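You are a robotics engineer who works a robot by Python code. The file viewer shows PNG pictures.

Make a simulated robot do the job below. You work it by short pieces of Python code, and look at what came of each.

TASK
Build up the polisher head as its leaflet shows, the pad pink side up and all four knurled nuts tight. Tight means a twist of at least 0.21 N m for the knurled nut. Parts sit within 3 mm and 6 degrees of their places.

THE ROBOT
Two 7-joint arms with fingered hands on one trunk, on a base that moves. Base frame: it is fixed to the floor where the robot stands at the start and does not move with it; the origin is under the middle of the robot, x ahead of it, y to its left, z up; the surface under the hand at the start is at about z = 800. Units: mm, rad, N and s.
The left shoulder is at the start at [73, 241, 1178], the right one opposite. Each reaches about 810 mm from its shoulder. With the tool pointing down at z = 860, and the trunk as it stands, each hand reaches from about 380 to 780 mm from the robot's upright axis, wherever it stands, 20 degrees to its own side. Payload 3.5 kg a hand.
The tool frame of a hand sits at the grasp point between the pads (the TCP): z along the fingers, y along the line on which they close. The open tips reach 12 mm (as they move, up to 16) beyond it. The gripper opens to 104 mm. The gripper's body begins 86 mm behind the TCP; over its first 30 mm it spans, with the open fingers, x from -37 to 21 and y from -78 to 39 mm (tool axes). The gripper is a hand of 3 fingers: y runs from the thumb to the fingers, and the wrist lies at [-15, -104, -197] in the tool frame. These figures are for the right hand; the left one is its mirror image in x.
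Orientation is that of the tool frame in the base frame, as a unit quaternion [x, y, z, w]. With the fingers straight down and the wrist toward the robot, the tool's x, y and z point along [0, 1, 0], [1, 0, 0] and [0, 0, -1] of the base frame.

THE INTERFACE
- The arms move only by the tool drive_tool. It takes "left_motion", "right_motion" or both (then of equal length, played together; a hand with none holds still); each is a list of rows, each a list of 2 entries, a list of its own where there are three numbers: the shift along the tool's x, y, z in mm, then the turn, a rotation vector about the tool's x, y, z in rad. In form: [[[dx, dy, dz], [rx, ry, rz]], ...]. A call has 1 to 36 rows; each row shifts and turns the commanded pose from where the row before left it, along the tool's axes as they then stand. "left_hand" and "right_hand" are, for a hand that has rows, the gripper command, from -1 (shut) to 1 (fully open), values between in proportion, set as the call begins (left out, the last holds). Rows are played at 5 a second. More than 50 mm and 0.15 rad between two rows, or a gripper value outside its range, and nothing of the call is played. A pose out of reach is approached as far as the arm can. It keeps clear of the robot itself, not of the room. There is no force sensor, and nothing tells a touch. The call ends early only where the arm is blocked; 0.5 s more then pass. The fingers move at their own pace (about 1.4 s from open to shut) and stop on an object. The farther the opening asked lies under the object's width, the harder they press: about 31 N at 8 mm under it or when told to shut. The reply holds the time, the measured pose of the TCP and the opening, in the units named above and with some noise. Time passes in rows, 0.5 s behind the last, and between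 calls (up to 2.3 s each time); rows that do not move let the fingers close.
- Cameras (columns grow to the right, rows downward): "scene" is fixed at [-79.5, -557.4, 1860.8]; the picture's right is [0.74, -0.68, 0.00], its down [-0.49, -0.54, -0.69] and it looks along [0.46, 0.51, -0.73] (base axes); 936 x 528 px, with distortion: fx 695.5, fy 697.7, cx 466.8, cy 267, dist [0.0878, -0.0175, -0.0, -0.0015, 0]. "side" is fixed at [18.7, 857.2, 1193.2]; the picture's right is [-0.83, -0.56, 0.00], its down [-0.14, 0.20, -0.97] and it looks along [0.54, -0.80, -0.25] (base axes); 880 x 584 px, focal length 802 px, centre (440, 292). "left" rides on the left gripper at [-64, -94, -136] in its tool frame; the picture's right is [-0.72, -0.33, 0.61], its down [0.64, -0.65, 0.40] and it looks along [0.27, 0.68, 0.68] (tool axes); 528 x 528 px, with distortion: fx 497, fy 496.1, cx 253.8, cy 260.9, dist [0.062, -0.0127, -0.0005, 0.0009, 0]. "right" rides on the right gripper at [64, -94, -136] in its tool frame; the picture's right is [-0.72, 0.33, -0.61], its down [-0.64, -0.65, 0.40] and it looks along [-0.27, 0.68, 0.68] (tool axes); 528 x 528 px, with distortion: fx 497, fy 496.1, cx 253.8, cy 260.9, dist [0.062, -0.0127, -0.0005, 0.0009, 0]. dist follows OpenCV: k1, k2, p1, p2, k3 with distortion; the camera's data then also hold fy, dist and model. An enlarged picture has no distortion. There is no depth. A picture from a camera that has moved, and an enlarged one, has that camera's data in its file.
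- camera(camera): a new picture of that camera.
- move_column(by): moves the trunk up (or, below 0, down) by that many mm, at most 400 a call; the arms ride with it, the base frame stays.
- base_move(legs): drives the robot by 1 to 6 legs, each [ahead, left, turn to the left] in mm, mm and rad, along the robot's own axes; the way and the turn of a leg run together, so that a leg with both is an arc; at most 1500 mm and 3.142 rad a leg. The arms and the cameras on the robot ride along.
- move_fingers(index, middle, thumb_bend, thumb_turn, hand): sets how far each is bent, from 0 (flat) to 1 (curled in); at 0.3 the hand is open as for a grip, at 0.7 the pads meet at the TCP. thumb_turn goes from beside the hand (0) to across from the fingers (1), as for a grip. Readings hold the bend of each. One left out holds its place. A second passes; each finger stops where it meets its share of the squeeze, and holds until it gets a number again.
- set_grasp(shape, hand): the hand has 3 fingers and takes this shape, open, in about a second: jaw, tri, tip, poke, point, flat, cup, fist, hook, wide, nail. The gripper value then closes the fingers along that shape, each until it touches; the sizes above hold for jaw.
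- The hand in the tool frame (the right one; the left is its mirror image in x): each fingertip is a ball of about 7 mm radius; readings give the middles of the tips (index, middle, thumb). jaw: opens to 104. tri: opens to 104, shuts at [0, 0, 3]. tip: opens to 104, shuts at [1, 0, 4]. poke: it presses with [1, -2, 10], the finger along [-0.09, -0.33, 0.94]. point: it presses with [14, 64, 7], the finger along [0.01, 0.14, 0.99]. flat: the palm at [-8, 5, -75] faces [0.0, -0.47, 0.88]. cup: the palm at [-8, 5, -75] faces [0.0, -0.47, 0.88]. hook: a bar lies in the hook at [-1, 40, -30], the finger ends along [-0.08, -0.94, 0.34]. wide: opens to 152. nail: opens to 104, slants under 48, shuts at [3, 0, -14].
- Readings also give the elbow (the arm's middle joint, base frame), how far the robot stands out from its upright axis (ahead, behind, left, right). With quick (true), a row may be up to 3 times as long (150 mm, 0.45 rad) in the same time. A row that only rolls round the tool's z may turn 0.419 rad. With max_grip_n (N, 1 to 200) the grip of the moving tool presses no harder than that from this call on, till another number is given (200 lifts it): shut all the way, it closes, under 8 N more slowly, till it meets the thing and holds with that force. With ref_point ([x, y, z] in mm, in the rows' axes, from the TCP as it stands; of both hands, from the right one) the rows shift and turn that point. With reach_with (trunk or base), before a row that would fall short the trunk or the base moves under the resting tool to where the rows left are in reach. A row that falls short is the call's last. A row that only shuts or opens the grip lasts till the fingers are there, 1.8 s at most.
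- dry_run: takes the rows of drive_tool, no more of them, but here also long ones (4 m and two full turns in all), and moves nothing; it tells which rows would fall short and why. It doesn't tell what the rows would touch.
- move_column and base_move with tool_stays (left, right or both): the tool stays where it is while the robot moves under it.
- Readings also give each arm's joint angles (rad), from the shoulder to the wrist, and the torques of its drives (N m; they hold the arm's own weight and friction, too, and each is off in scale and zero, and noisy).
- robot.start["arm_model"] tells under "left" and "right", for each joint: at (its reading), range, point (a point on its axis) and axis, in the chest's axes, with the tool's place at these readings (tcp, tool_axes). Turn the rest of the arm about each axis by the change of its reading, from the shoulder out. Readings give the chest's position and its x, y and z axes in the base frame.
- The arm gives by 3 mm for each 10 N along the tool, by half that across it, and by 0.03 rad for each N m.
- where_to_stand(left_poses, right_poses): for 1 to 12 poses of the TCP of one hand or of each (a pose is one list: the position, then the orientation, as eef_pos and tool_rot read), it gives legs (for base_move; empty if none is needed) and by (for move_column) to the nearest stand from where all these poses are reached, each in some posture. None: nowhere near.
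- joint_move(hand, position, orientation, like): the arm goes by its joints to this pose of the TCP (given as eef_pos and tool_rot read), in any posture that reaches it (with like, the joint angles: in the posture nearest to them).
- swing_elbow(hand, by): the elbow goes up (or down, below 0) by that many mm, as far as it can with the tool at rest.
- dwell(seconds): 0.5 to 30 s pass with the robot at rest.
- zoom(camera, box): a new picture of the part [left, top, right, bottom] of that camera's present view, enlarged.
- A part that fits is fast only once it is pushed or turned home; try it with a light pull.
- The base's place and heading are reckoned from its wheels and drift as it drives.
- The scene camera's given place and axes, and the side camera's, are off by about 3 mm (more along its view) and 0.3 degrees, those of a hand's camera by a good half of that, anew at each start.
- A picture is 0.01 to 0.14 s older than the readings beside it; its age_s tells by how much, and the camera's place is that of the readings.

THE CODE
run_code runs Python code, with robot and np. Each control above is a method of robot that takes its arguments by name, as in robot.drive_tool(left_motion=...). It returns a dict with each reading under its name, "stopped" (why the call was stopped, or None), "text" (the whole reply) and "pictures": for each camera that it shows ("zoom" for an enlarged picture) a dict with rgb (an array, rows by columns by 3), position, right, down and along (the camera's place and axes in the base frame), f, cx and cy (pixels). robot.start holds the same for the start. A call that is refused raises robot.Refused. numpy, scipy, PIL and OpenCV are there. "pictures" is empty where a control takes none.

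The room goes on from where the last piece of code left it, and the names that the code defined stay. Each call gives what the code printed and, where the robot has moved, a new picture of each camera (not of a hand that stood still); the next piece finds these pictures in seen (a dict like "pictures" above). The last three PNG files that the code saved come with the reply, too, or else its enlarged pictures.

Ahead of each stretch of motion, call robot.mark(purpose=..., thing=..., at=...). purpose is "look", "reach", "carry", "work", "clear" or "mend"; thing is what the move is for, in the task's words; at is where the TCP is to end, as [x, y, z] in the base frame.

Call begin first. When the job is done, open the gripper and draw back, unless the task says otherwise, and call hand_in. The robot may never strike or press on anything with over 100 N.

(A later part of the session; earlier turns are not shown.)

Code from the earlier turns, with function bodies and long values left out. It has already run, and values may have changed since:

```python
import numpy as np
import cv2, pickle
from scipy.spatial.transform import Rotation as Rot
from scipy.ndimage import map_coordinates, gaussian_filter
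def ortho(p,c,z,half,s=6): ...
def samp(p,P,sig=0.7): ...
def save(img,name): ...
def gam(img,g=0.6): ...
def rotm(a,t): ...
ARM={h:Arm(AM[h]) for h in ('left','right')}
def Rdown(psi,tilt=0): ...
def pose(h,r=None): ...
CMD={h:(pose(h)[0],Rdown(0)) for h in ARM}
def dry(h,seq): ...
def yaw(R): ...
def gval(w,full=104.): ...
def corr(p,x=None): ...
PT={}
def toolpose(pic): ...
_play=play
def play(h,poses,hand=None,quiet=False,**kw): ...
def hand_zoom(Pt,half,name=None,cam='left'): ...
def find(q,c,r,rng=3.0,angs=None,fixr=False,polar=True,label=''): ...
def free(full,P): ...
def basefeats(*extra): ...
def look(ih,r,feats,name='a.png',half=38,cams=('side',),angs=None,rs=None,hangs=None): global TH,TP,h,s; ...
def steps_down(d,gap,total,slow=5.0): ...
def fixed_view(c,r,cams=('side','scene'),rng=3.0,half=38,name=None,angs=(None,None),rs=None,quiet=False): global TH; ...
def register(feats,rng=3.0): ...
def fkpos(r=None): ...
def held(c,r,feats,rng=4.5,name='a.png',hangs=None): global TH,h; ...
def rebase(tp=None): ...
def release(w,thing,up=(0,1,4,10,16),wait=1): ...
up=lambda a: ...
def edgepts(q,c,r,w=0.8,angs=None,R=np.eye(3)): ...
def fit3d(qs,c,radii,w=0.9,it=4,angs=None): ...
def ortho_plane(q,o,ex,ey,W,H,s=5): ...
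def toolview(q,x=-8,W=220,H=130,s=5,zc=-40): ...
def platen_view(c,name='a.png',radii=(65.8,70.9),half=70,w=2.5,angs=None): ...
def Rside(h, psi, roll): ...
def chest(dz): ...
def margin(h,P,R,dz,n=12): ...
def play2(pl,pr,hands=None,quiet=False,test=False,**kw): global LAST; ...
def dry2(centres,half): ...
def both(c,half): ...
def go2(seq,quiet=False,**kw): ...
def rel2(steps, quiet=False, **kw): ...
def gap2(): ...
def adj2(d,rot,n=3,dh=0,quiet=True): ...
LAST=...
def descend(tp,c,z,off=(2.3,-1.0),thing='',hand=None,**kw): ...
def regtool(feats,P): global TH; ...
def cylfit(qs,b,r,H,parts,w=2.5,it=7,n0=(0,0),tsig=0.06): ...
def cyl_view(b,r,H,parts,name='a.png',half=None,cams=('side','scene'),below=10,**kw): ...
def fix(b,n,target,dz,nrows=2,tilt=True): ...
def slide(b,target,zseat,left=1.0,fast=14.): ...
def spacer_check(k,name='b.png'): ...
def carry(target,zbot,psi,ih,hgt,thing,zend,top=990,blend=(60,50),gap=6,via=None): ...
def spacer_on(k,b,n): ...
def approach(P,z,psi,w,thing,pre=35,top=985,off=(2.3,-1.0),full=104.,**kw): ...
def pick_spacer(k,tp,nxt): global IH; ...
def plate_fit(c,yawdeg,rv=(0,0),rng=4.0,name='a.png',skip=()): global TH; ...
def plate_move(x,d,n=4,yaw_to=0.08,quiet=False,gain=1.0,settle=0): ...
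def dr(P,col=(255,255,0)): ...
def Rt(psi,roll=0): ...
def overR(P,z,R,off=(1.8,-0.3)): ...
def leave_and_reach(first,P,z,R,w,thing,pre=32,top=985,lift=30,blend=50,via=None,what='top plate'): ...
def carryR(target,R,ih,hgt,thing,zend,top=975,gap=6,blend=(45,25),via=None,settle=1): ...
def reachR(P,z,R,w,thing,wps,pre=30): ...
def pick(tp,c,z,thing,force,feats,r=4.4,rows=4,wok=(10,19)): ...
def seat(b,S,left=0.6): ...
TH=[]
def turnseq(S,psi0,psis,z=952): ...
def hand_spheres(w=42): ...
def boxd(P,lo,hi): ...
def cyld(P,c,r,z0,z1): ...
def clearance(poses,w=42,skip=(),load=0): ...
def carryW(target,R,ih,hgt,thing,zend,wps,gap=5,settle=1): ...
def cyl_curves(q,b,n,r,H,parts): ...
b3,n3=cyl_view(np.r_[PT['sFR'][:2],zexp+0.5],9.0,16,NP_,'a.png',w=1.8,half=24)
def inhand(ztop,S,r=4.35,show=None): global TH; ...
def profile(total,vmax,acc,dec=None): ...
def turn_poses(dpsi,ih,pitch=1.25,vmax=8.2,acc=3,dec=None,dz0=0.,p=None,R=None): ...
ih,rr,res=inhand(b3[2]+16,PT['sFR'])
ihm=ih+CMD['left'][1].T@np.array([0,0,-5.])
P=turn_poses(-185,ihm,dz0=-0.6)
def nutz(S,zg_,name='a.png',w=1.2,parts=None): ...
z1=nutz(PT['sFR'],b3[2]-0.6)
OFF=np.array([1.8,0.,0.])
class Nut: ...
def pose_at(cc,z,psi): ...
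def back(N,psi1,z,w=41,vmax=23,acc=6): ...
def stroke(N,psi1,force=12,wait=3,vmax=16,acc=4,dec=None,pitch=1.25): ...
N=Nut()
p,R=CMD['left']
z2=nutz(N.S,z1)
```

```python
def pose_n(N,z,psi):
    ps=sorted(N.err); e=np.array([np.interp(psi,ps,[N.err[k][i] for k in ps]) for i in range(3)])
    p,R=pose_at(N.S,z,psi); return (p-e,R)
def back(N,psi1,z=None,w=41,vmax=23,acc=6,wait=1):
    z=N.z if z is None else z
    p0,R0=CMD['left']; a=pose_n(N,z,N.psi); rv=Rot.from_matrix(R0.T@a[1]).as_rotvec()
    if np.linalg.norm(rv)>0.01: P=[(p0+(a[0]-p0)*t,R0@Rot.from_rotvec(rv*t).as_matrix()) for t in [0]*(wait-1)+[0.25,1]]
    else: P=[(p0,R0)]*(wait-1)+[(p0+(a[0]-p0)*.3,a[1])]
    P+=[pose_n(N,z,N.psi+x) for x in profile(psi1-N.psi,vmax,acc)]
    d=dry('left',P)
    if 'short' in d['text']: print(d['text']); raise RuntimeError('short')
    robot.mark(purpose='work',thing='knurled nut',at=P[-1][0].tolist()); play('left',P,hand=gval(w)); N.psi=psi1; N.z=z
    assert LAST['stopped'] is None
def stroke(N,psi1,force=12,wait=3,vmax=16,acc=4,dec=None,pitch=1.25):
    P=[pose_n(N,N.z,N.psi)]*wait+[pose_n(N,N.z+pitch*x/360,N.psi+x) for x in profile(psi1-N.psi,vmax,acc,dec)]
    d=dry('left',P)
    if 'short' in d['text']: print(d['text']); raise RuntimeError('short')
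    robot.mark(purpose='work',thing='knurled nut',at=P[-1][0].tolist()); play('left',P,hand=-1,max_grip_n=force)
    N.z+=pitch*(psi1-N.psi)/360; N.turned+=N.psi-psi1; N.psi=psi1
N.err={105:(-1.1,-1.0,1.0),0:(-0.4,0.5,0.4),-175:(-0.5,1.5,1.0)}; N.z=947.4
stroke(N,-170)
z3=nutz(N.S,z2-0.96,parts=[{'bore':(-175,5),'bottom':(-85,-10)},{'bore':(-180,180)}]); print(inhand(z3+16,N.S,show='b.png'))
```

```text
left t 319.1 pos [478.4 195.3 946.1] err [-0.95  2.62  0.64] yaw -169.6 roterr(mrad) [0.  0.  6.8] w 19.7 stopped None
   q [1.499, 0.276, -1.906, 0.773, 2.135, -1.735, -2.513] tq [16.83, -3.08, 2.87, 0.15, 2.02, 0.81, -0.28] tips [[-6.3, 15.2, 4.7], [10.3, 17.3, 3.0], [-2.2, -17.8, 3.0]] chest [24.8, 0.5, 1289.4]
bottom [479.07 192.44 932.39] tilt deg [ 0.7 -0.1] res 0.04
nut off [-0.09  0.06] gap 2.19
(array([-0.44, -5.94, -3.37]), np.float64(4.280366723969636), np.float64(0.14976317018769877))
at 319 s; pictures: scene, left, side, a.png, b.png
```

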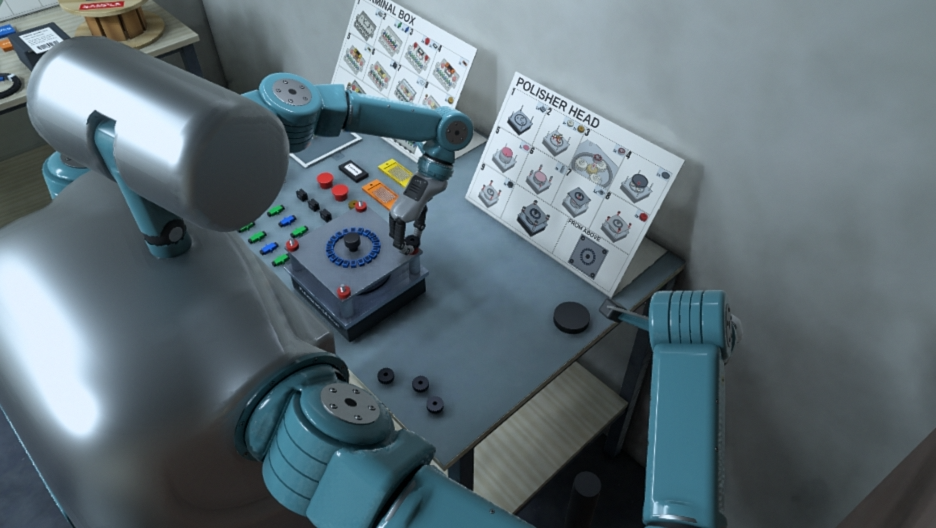

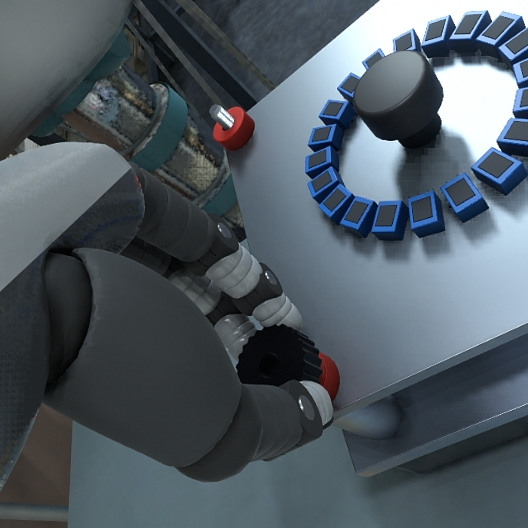

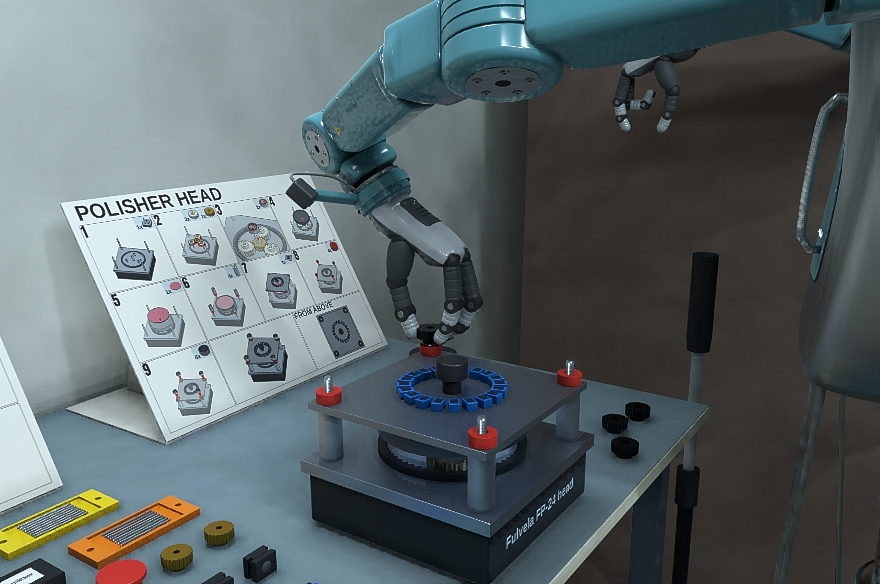

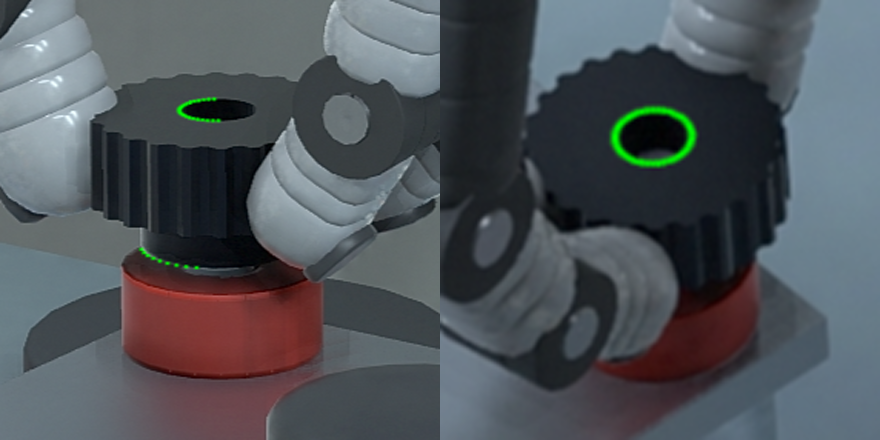

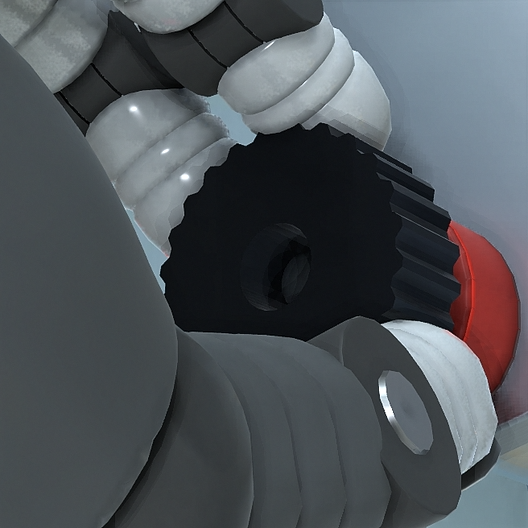

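```python
LOG=[]
_play0=_play
def _play(h,poses,hand=None,quiet=False,**kw):
    r=_play0(h,poses,hand,quiet,**kw); LOG.append({**{k:v for k,v in r.items() if k not in('pictures','text')},'cmd':CMD[h],'hand':hand}); return r
PEND=[{'bore':(-175,5),'bottom':(-85,-10)},{'bore':(-180,180)}]
N.err={105:(-1.1,-1.0,1.0),0:(-0.4,0.5,0.4),-175:(-0.8,2.2,0.8)}
back(N,100); stroke(N,-165); z4=nutz(N.S,z3-0.92,'b.png',parts=PEND)
assert abs(z4-(z3-0.92))<0.4
back(N,100); stroke(N,-165); z5=nutz(N.S,z4-0.92,'a.png',parts=PEND); print(N.turned)
```

```text
left t 324.7 pos [481.2 193.3 947.6] err [-0.8  -0.32  2.13] yaw 100.1 roterr(mrad) [0.  0.  1.7] w 41.6 stopped None
   q [1.447, 0.318, -1.77, 1.36, 1.241, -1.897, 2.822] tq [14.24, -0.42, 2.85, 0.13, -0.26, -0.44, 0.1] tips [[-6.6, 27.8, 4.1], [10.4, 27.4, 3.9], [0.5, -28.1, 3.3]] chest [25.4, -0.3, 1291.2]
left t 331.0 pos [478.7 194.4 946.2] err [-0.77  2.39  1.45] yaw -164.7 roterr(mrad) [-5.6 -0.7  4.8] w 20.4 stopped None
   q [1.494, 0.295, -1.897, 0.777, 2.164, -1.705, -2.45] tq [16.07, -2.91, 3.38, 0.42, 2.26, 0.97, -0.28] tips [[-5.2, 16.6, 3.9], [10.3, 16.9, 2.7], [-1.5, -18.2, 2.6]] chest [25.9, 0.8, 1289.3]
bottom [479.15 192.5  931.48] tilt deg [ 0.5 -0.3] res 0.04
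nut off [-0.02  0.12] gap 1.28
left t 336.2 pos [481.4 191.8 945.9] err [-0.6  -1.82  1.35] yaw 100.2 roterr(mrad) [2.  0.2 3.7] w 42.3 stopped None
   q [1.429, 0.319, -1.747, 1.358, 1.22, -1.913, 2.82] tq [14.15, -0.47, 2.47, 0.15, -0.27, -0.4, 0.08] tips [[-5.7, 28.2, 3.8], [10.8, 27.1, 3.3], [-0.1, -28.3, 3.6]] chest [25.4, 0.3, 1291.0]
left t 342.7 pos [479.1 194.  945.2] err [-0.37  1.99  1.37] yaw -164.5 roterr(mrad) [-5.6 -0.7  9.2] w 22.1 stopped None
   q [1.485, 0.293, -1.878, 0.77, 2.149, -1.712, -2.449] tq [16.11, -3.44, 3.17, -0.09, 2.01, 0.78, -0.27] tips [[-6.8, 15.9, 4.1], [10.6, 15.7, 3.1], [-2.1, -18.5, 2.7]] chest [25.2, -0.5, 1289.9]
bottom [479.12 192.43 930.55] tilt deg [ 0.3 -0.2] res 0.03
nut off [-0.05  0.06] gap 0.35
990
at 343 s; pictures: scene, left, side, b.png, a.png
```

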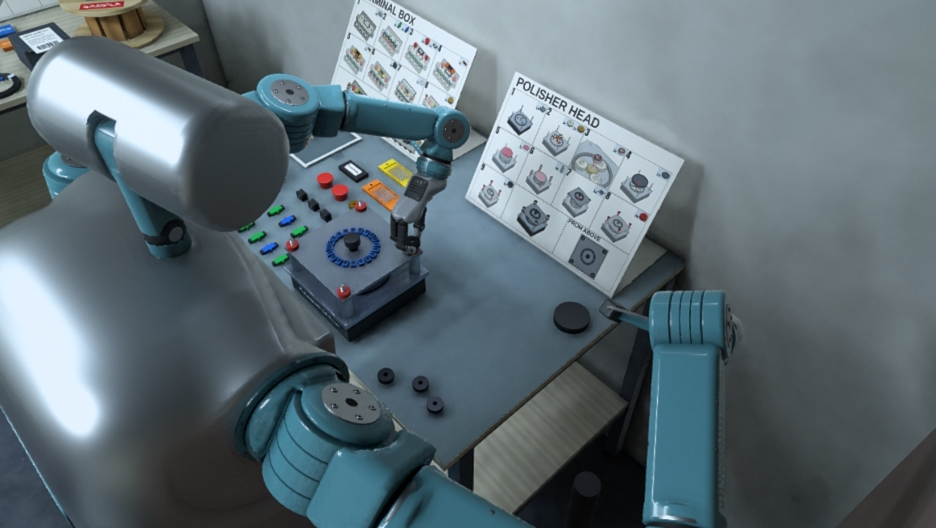

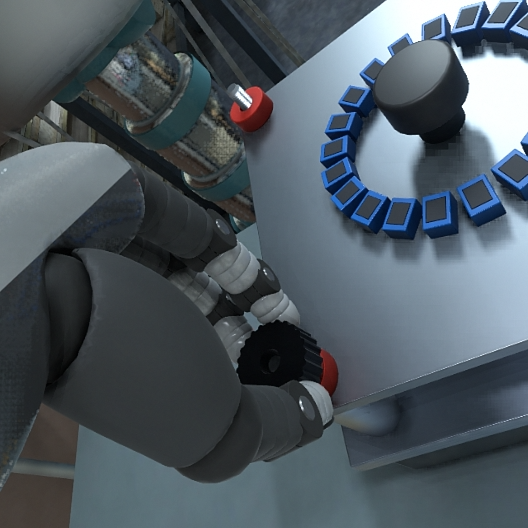

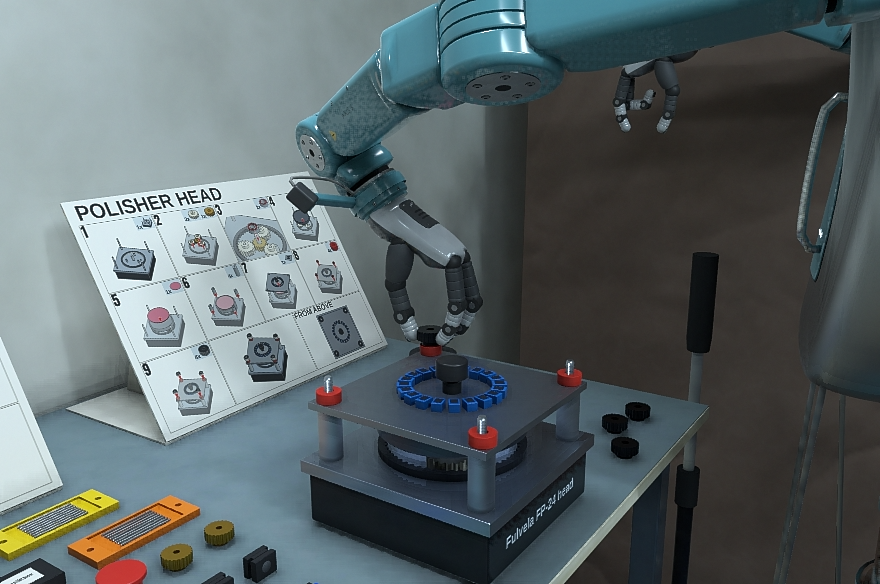

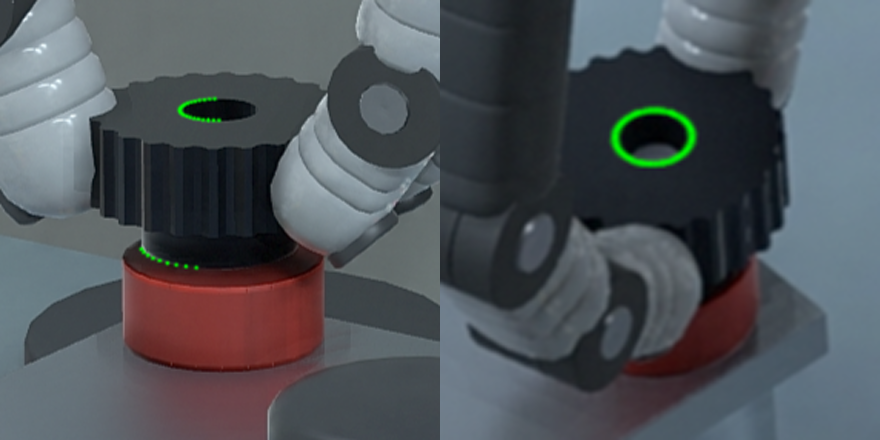

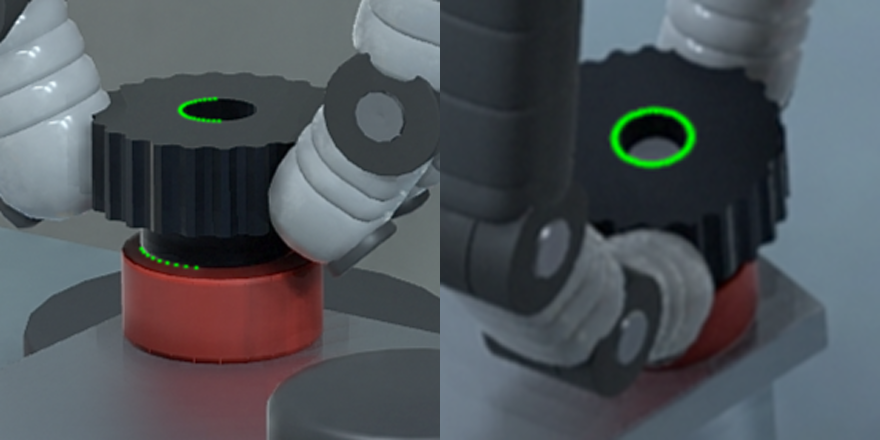

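```python
back(N,70)
def knurl(S,ztop,cam,arcs=None,name=None,nt=24):
    q=corr(hand_zoom(np.r_[S[:2],ztop-4],24,None,cam)); c=np.r_[S[:2],ztop]
    if cam=='left':
        global TH
        TH=[]; c,rr,res=find(q,c,4.35,3.0,fixr=True)
    o=gam(ortho(q,c,ztop,20,10),.55)
    th=np.radians(np.arange(0,360,.5)); rr_=np.arange(12.5,16.6,.1)
    I=samp(q,np.stack([c[0]+np.outer(np.cos(th),rr_),c[1]+np.outer(np.sin(th),rr_),np.full((len(th),len(rr_)),ztop)],-1))
    return o,I,q
o1,I1,_=knurl(N.S,z5+16,'left'); o2,I2,_=knurl(N.S,z5+16,'scene')
save(np.hstack([o1,o2]),'a.png')
st=np.vstack([np.clip(np.transpose(I,(1,0,2)),0,255).astype('uint8') for I in (I1,I2)]); save(cv2.resize(gam(st,.5),None,fx=2,fy=3),'b.png')
print(inhand(z5+16,N.S))
```

```text
left t 347.9 pos [479.5 190.7 945.3] err [-2.22 -1.56  1.5 ] yaw 70.1 roterr(mrad) [-2.   0.3  1.3] w 41.4 stopped None
   q [1.41, 0.443, -1.756, 1.651, 0.941, -1.824, 2.484] tq [13.4, -0.4, 2.96, 0.22, -0.35, -0.31, 0.08] tips [[-6.8, 28.0, 3.9], [10.4, 26.6, 3.5], [-0.7, -28.0, 2.9]] chest [25.5, -0.4, 1292.6]
(array([ 0.44,  1.23, -1.99]), np.float64(4.3727055156674375), np.float64(0.02672594851093553))
at 348 s; pictures: scene, left, side, a.png, b.png
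```

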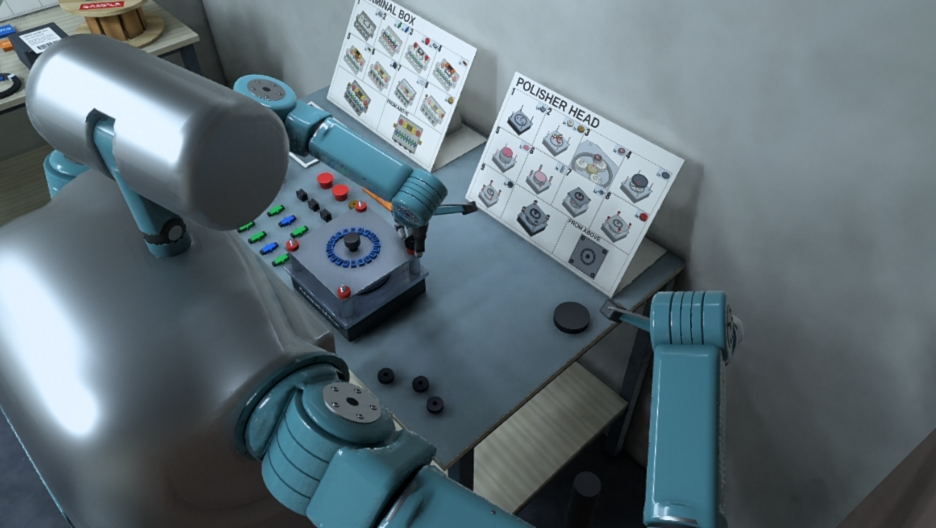

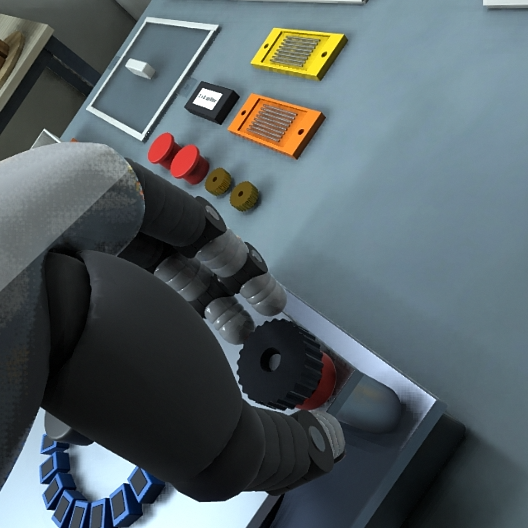

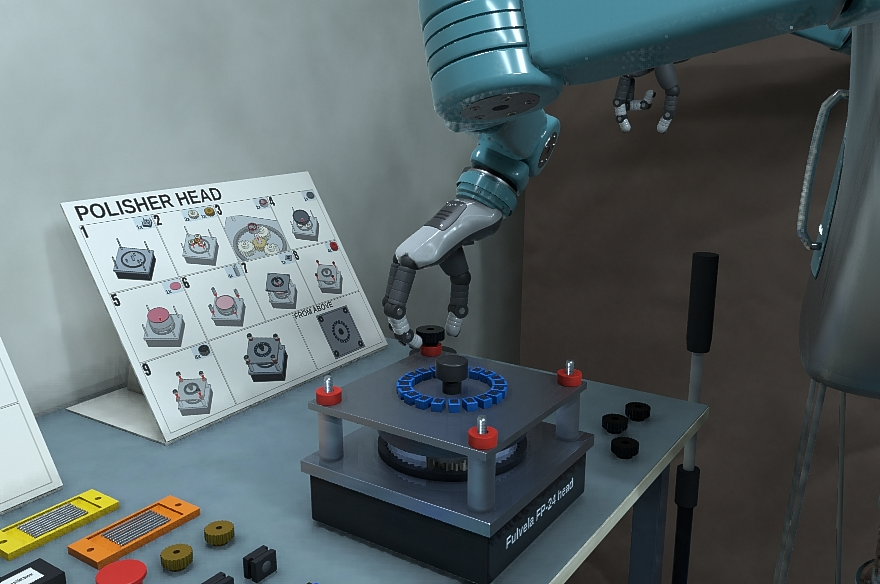

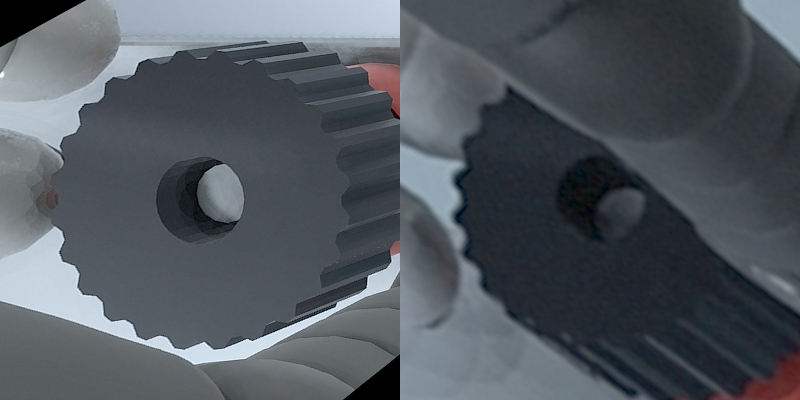

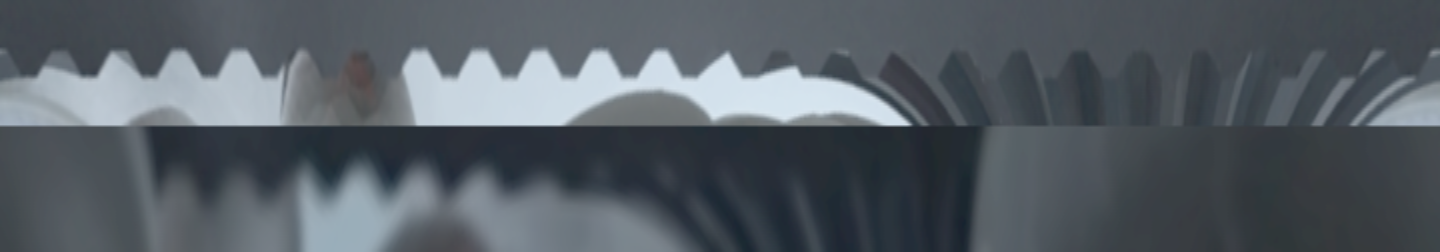

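```python
def phase(S,ztop,cam='left',name=None):
    o,I,q=knurl(S,ztop,cam); th=np.radians(np.arange(0,360,.5)); L=np.log(I.mean(2)+4)
    D=abs(L[:,19:23].mean(1)-L[:,5:12].mean(1)); D=np.tanh(D/0.15); D=D-gaussian_filter(D,20,mode='wrap')
    z=(D*np.exp(24j*th)).mean(); ph=np.degrees(np.angle(z))/24%15
    if name: save(o,name)
    return round(ph,2),round(abs(z),3)
def rd():
    l=LAST; print('  yaw %.2f'%yaw(pose('left')[1]),'tq',l['left_joint torques'],'tips',l['left_fingertips'],'bend',l['left_bend'],'w',l['left_gripper_width'])
ph0=phase(N.S,z5+16); print(ph0,phase(N.S,z5+16))
N.err={70:(-1.9,-1.0,1.0),30:(-0.9,0.3,0.8),-30:(-0.5,0.8,0.6)}
stroke(N,-5,force=200,wait=5,vmax=10,acc=3,dec=2.5)
ph1=phase(N.S,z5+16-.26,name='b.png'); print(ph1,'expected',(ph0[0]-75)%15)
z6=nutz(N.S,z5-0.26); print(inhand(z6+16,N.S))
```

```text
(np.float64(14.56), np.float64(0.228)) (np.float64(14.57), np.float64(0.228))
left t 351.4 pos [477.9 188.  943.5] err [-1.77 -1.99 -0.16] yaw -4.9 roterr(mrad) [ 8.4 -3.2  1. ] w 17.5 stopped None
   q [1.597, 0.806, -2.037, 2.002, 0.59, -0.997, 1.534] tq [13.0, -0.1, 3.45, -0.18, -0.91, 0.42, 0.07] tips [[-8.4, 15.2, 2.4], [11.8, 17.2, 3.9], [-0.8, -16.4, 3.0]] chest [24.2, 0.7, 1289.8]
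(np.float64(11.84), np.float64(0.023)) expected 14.560000000000002
bottom [479.2  192.46 930.3 ] tilt deg [ 0.1 -0.2] res 0.02
nut off [0.04 0.09] gap 0.1
(array([ 1.58, -2.02, -2.08]), np.float64(4.174832969255735), np.float64(0.1550796196498801))
at 351 s; pictures: scene, left, side, b.png, a.png
```

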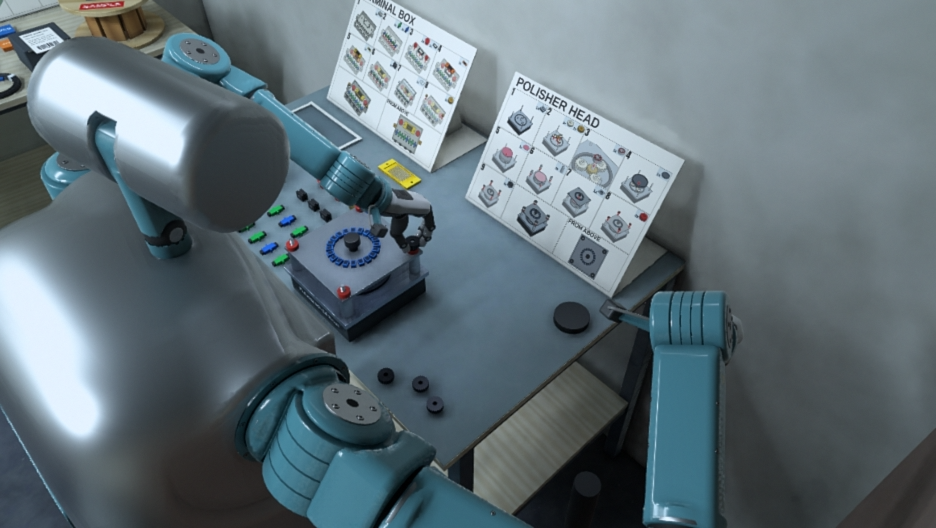

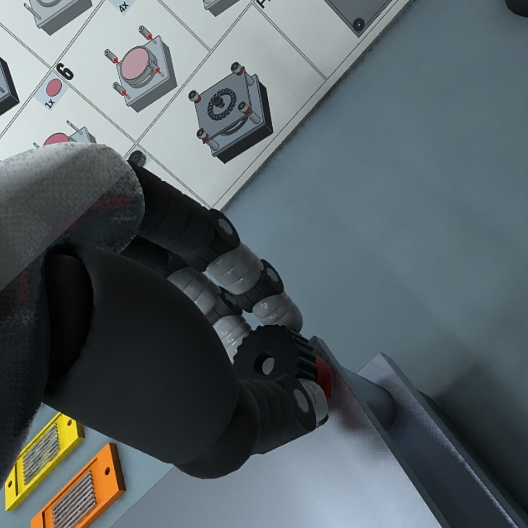

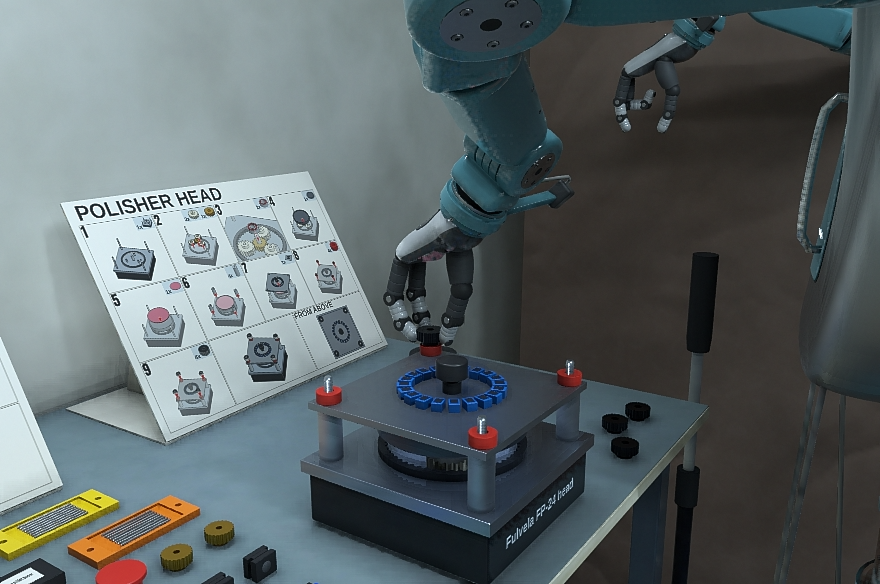

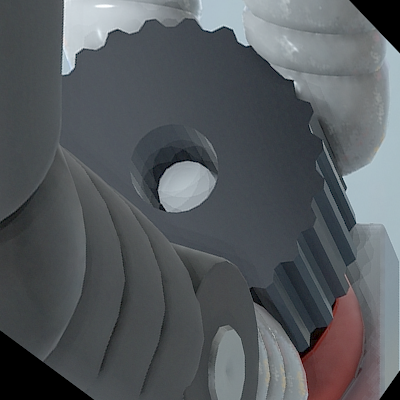

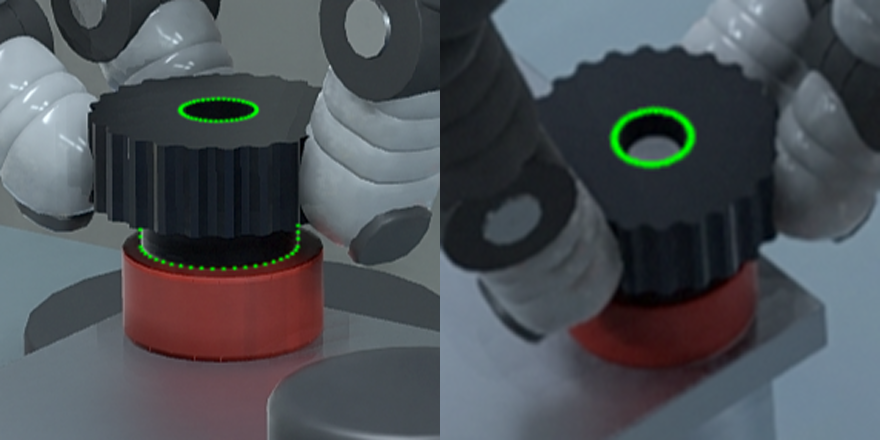

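```python
TH_=np.radians(np.arange(0,360,1.0))
def _harm(q,c,L=None):
    rr_=np.array([13.0,13.4,14.45,14.65]); I=samp(q,np.stack([c[0]+np.outer(np.cos(TH_),rr_),c[1]+np.outer(np.sin(TH_),rr_),np.full((len(TH_),4),c[2])],-1))
    L=np.log(I+4); D=np.linalg.norm(L[:,2:].mean(1)-L[:,:2].mean(1),axis=1); D=np.tanh(D/0.25); D=D-gaussian_filter(D,10,mode='wrap')
    return (D*np.exp(24j*TH_)).mean()
def phase(S,ztop,cams=('left','side','scene'),name=None):
    out={}; ims=[]
    for cam in cams:
        q=corr(hand_zoom(np.r_[S[:2],ztop-4],24,None,cam)); c=np.r_[S[:2]+[0,0.05],ztop]
        if cam=='left':
            for rng_,st in ((3.6,.4),(.4,.1)):
                g=np.arange(-rng_,rng_+1e-6,st); C=[c+[a,b_,0] for a in g for b_ in g]; c=C[int(np.argmax([abs(_harm(q,x)) for x in C]))]
            tp_,R_=toolpose(q) if False else toolpose(hand_zoom(np.r_[S[:2],ztop-4],24,None,cam)); out['ih']=(R_.T@(c-tp_)).round(1).tolist()
        z=_harm(q,c); out[cam]=(round(float(np.degrees(np.angle(z))/24%15),1),round(float(abs(z)),3)); ims.append(gam(ortho(q,c,ztop,20,8),.55))
    if name: save(np.hstack(ims),name)
    return out
print(phase(N.S,z6+16,name='a.png'))
```

```text
{'ih': [3.3, 1.3, -2.1], 'left': (1.8, 0.1), 'side': (1.6, 0.077), 'scene': (1.7, 0.042)}
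at 351 s; pictures: a.png
```

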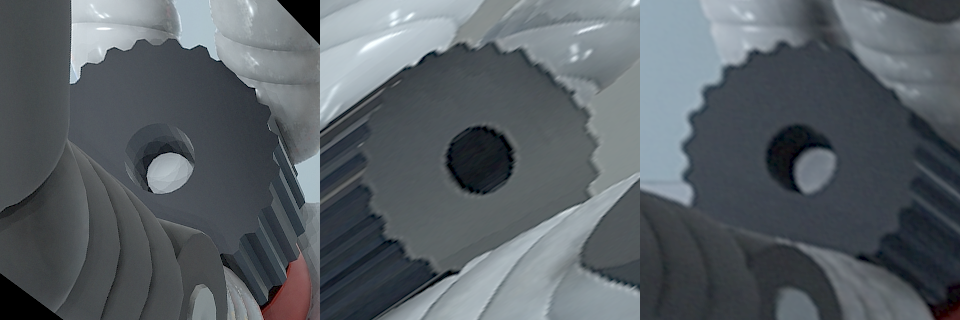

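```python
N.err={70:(-1.9,-1.0,1.0),30:(-0.9,0.3,0.8),-5:(-0.67,0.59,0.68),-20:(-0.9,-0.3,0.5),-90:(-0.9,-0.3,0.5)}
PH=[(-5,1.7)]
def step(N,d,ztop,name='a.png',vmax=6):
    stroke(N,N.psi-d,force=200,wait=0,vmax=vmax,acc=2.5,pitch=0.6); o=phase(N.S,ztop,name=name); print(o,'if it followed fully:',round((PH[-1][1]-d)%15,1)); PH.append((N.psi,o['left'][0])); return o
step(N,24,z6+16-0.08); z7=nutz(N.S,z6-0.08,'b.png')
```

```text
left t 352.9 pos [476.3 190.3 944.4] err [-2.89 -0.8   0.6 ] yaw -28.8 roterr(mrad) [ 4.8 -4.2  3.2] w 17.1 stopped None
   q [1.686, 0.859, -2.161, 1.929, 0.723, -0.597, 1.08] tq [13.3, 0.59, 3.4, -1.05, -0.71, 0.14, 0.01] tips [[-7.4, 15.1, 2.6], [11.8, 17.2, 3.9], [-0.8, -16.4, 3.0]] chest [24.1, -0.3, 1293.1]
{'ih': [2.8, 0.6, -2.8], 'left': (8.9, 0.102), 'side': (8.8, 0.066), 'scene': (9.4, 0.039)} if it followed fully: 7.7
bottom [479.11 192.4  930.22] tilt deg [ 0.6 -0. ] res 0.04
nut off [-0.06  0.02] gap 0.02
at 353 s; pictures: scene, left, side, a.png, b.png
```

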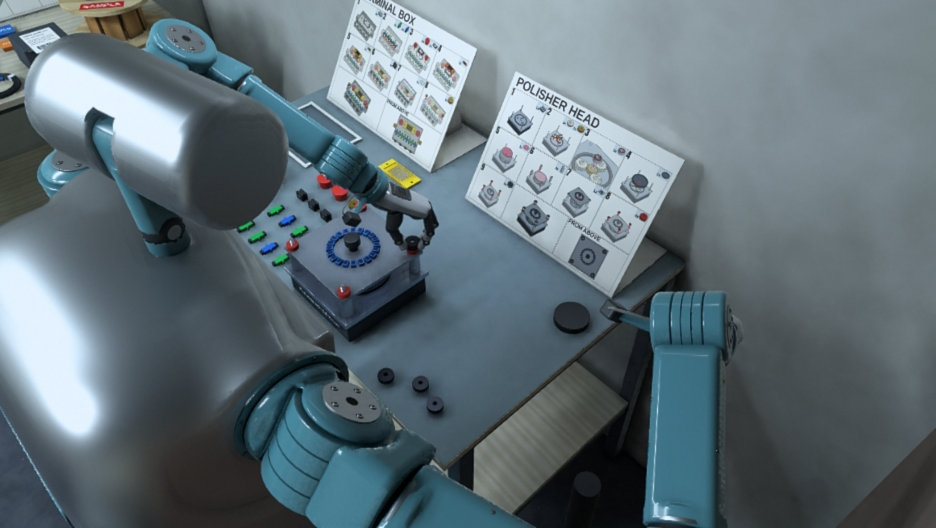

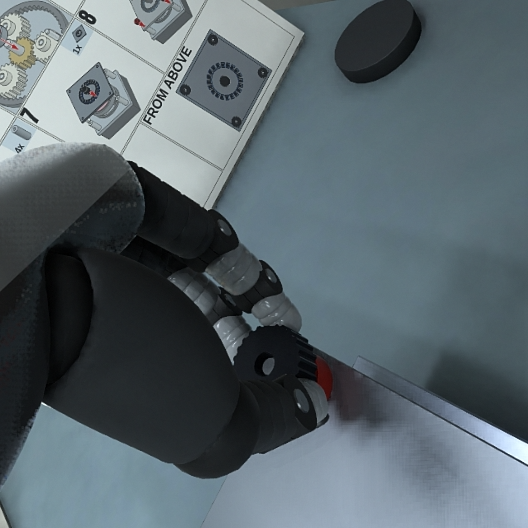

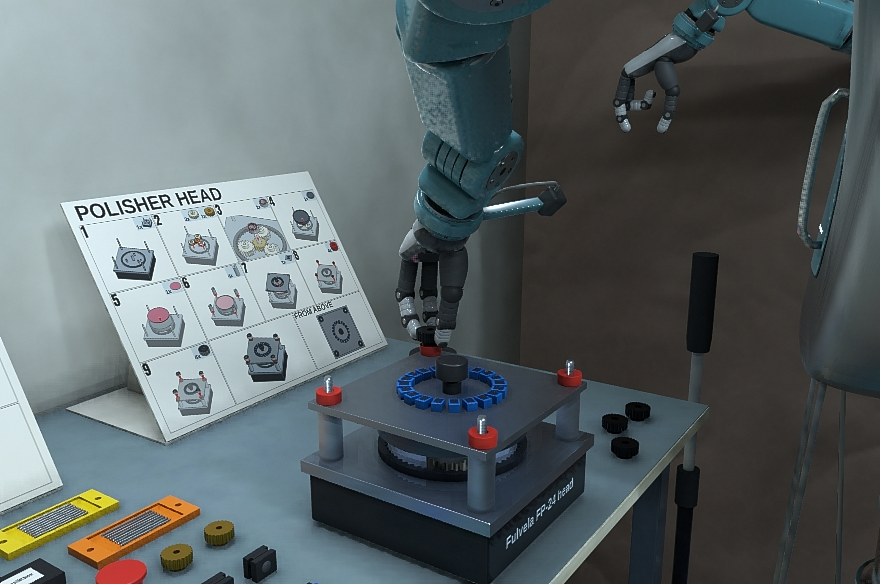

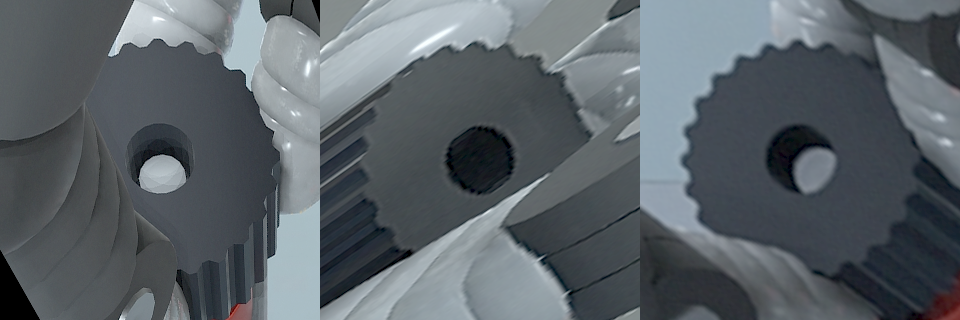

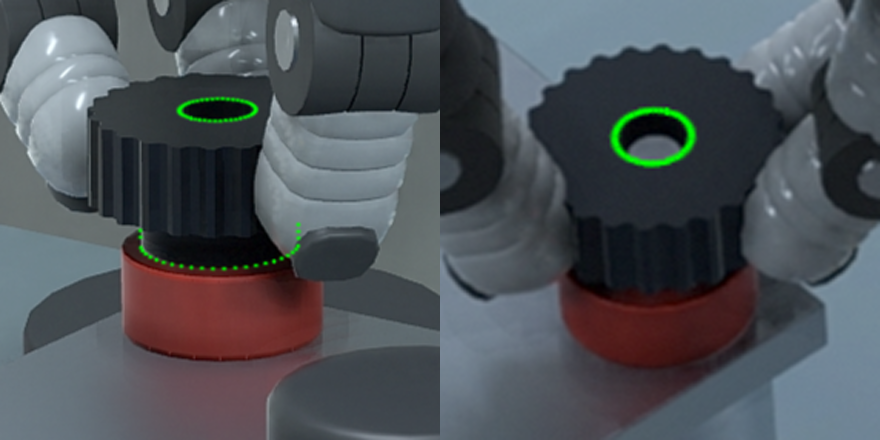

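```python
step(N,14,z7+16-0.03)
```

```text
left t 354.0 pos [475.8 192.3 945.1] err [-3.04  0.94  1.32] yaw -43.3 roterr(mrad) [ 1.6 -3.7 -5.8] w 17.0 stopped None
   q [1.724, 0.859, -2.206, 1.847, 1.068, -0.403, 0.559] tq [13.97, -0.66, 3.7, -1.56, -0.5, 0.86, -0.07] tips [[-7.4, 15.1, 2.6], [11.9, 17.1, 3.7], [-0.8, -16.5, 2.5]] chest [23.9, -0.2, 1292.9]
{'ih': [2.7, 0.4, -2.7], 'left': (10.7, 0.095), 'side': (10.0, 0.061), 'scene': (10.1, 0.04)} if it followed fully: 9.9
at 354 s; pictures: scene, left, side, a.png
```

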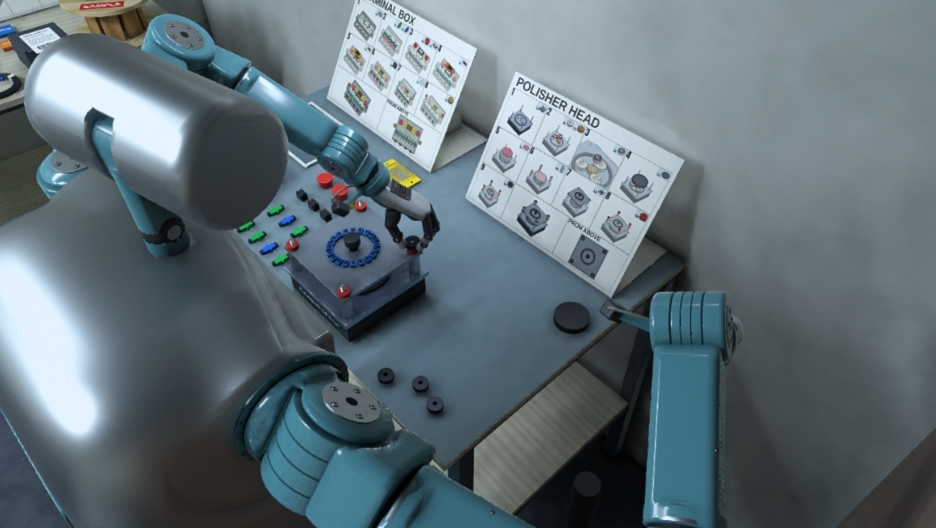

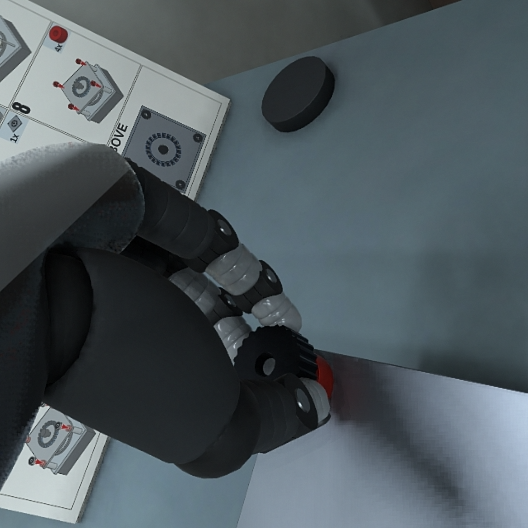

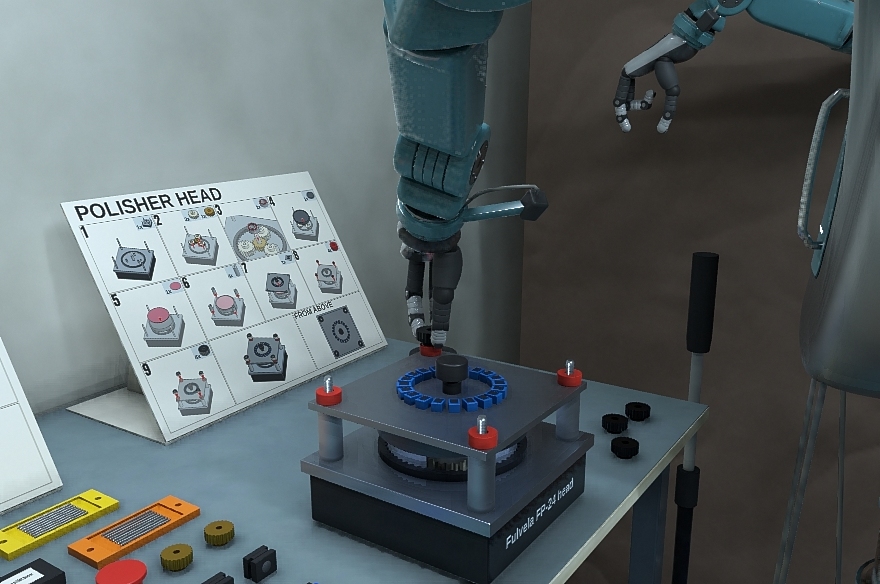

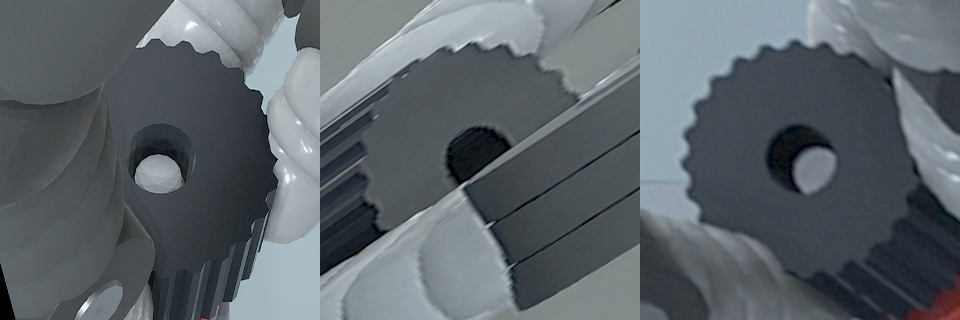

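```python
FREE=[([0.997,1.169,-1.377,2.356,0.44,-1.367,1.37],[7.27,3.55,2.51,1.24,-0.72,0.3,0.08]),
([0.848,0.653,-1.588,1.997,0.124,-1.41,1.501],[8.66,1.01,2.35,2.17,-0.72,0.19,0.12]),
([1.082,0.789,-1.344,2.012,0.517,-1.403,1.201],[10.73,1.4,3.01,1.76,-0.72,0.29,0.14]),
([1.049,0.782,-1.389,1.974,0.461,-1.346,1.23],[10.81,1.14,3.08,1.6,-0.69,0.35,0.12]),
([0.843,0.45,-1.569,1.887,0.133,-1.438,1.548],[9.13,-0.06,1.95,2.7,-0.74,0.26,0.08]),
([0.993,1.234,-1.241,1.939,0.77,-0.923,0.909],[8.58,3.69,3.37,0.84,-0.43,0.48,0.11]),
([0.888,0.464,-1.517,1.768,0.351,-0.983,0.911],[10.11,-0.52,2.73,2.72,-0.44,0.47,0.13]),
([0.922,1.717,-1.44,2.265,1.22,-0.426,0.049],[3.33,5.0,2.3,0.59,0.04,0.65,0.15]),
([0.902,0.213,-1.539,1.581,0.567,-0.862,0.469],[10.33,-1.95,2.58,2.85,-0.2,0.62,0.14]),
([1.021,1.274,-1.429,2.332,1.178,-0.728,-0.086],[6.55,2.77,2.39,1.28,0.1,0.69,0.14]),
([0.532,0.681,-1.379,2.145,-0.061,-1.447,1.428],[6.28,1.81,1.51,3.27,-0.61,0.33,0.04]),
([0.857,0.794,-1.063,2.037,0.494,-1.393,1.077],[10.24,1.75,2.93,1.69,-0.69,0.47,0.13]),
([1.351,0.307,-1.611,1.307,1.152,-2.0,2.845],[14.56,-0.31,2.39,0.37,-0.22,-0.35,0.03]),
([1.447,0.318,-1.77,1.36,1.241,-1.897,2.822],[14.24,-0.42,2.85,0.13,-0.26,-0.44,0.1]),
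([1.429,0.319,-1.747,1.358,1.22,-1.913,2.82],[14.15,-0.47,2.47,0.15,-0.27,-0.4,0.08]),
([1.41,0.443,-1.756,1.651,0.941,-1.824,2.484],[13.4,-0.4,2.96,0.22,-0.35,-0.31,0.08]),
([0.799,0.428,-1.585,1.792,0.082,-1.365,1.562],[8.89,-0.54,1.81,2.29,-0.63,0.2,0.09]),
([0.515,0.667,-1.412,2.053,-0.103,-1.368,1.464],[6.73,1.19,1.43,3.2,-0.61,0.2,0.08])]
CRn=np.array(LAST['chest axes']).T; Aa=ARM['left']
def greg(q):
    g=CRn.T@np.array([0,0,1.]); R=np.eye(3); Rs=[]
    for i in range(7): R=R@rotm(Aa.ax[i],q[i]-Aa.q0[i]); Rs.append(R)
    p,Rt_,AX,Pn=Aa.fk(q,True); Y=np.zeros((7,35))
    for i in range(7):
        for j in range(i,7):
            Y[i,4*j]=AX[i]@np.cross((Pn[j]-Pn[i])/1000,g)*10
            for k in range(3): Y[i,4*j+1+k]=AX[i]@np.cross(Rs[j][:,k],g)
        Y[i,28+i]=0.3 if i<4 else 0.1
    return Y
SIG=np.array([.4,.45,.25,.3,.06,.06,.03])
def gfit():
    global GP,GC
    Y=np.vstack([greg(np.array(q))/SIG[:,None] for q,t in FREE]); y=np.concatenate([np.array(t)/SIG for q,t in FREE])
    GC=np.linalg.inv(Y.T@Y+np.eye(35)/1.5**2); GP=GC@Y.T@y; print('residual per joint',((Y@GP-y).reshape(-1,7)*SIG).std(0).round(3))
gfit()
def wrench(q,t,n=1,pri=(10,10,10,.2,.2,1.)):
    q=np.array(q); Y=greg(q); r=np.array(t)-Y@GP; p,Rt_,AX,Pn=Aa.fk(q,True); c=p+Rt_@np.array([2,0,3.5])
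    J=np.hstack([np.cross(AX,(c-Pn)/1000)@Rt_,AX@Rt_]); Cn=np.diag(SIG**2)*(0.6+0.4/n)+Y@GC@Y.T; W=np.linalg.inv(Cn)
    C=np.linalg.inv(J.T@W@J+np.diag(1/np.array(pri)**2)); w=C@J.T@W@r
    print('   on the nut (tool axes): F',w[:3].round(1),'M',w[3:].round(2),'+-',round(np.sqrt(C[5,5]),2),' r',r.round(2)); return w
for l in LOG: print(round(yaw(l['cmd'][1])),l['hand'],end=''); wrench(l['left_joint angles'],l['left_joint torques'])
```

```text
residual per joint [0.27 0.26 0.19 0.19 0.05 0.04 0.03]
100 -0.21153846153846156   on the nut (tool axes): F [ 0.2 -0.1 -1. ] M [ 0.02 -0.02  0.01] +- 0.09  r [ 0.08  0.11  0.39  0.19 -0.01 -0.07  0.  ]
-165 -1   on the nut (tool axes): F [7.5 0.6 0.5] M [-0.07  0.39 -0.18] +- 0.08  r [ 0.83 -2.47  1.62  1.26  1.83  1.27 -0.38]
100 -0.21153846153846156   on the nut (tool axes): F [ 0.1  0.1 -0.2] M [ 0.   -0.03  0.04] +- 0.09  r [ 0.03  0.06  0.    0.13 -0.02 -0.03 -0.02]
-165 -1   on the nut (tool axes): F [7.1 0.2 0.1] M [-0.1   0.25 -0.06] +- 0.08  r [ 0.88 -3.01  1.4   0.7   1.58  1.08 -0.37]
70 -0.21153846153846156   on the nut (tool axes): F [ 0.1 -0.2 -0.7] M [ 0.05  0.07 -0.04] +- 0.1  r [ 0.09 -0.09  0.23 -0.07  0.1  -0.04 -0.02]
-5 -1   on the nut (tool axes): F [ 0.2  1.9 -0.3] M [ 0.05 -0.18  0.19] +- 0.09  r [ 1.32  0.32  0.47 -0.44 -0.31  0.23 -0.03]
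-29 -1   on the nut (tool axes): F [ 2.9 -0.4 -2.4] M [-0.07 -0.12  0.08] +- 0.09  r [ 1.74  1.43  0.42 -1.09 -0.33 -0.29 -0.09]
-43 -1   on the nut (tool axes): F [ 3.   1.5 -1.3] M [-0.06 -0.17  0.22] +- 0.11  r [ 2.32  0.38  0.74 -1.44 -0.34  0.23 -0.17]
at 354 s; pictures: none, as the robot has not moved
```

```python
N.err[-43]=(-0.9,-0.3,0.5); N.err[-55]=(-1.8,0.4,0.5); N.err[-90]=(-1.8,0.8,0.5)
step(N,12,z7+16-0.06); w_=wrench(LAST['left_joint angles'],LAST['left_joint torques'])
```

```text
left t 355.2 pos [476.5 190.5 943.9] err [-2.99 -0.44  0.14] yaw -54.8 roterr(mrad) [3.8 1.2 2.9] w 17.1 stopped None
   q [1.707, 0.855, -2.169, 1.759, 1.573, -0.384, -0.101] tq [14.23, -0.63, 4.82, -2.02, -0.64, 1.7, -0.06] tips [[-7.6, 14.1, 3.4], [10.3, 17.5, 3.2], [-0.8, -16.5, 2.5]] chest [25.0, -0.7, 1290.5]
{'ih': [2.3, 0.3, -2.3], 'left': (12.4, 0.106), 'side': (13.3, 0.04), 'scene': (12.1, 0.043)} if it followed fully: 13.7
   on the nut (tool axes): F [5.  4.4 0.4] M [-0.04  0.18 -0.1 ] +- 0.12  r [ 2.44  0.32  1.8  -1.86 -0.72  1.01 -0.16]
at 355 s; pictures: scene, left, side, a.png
```

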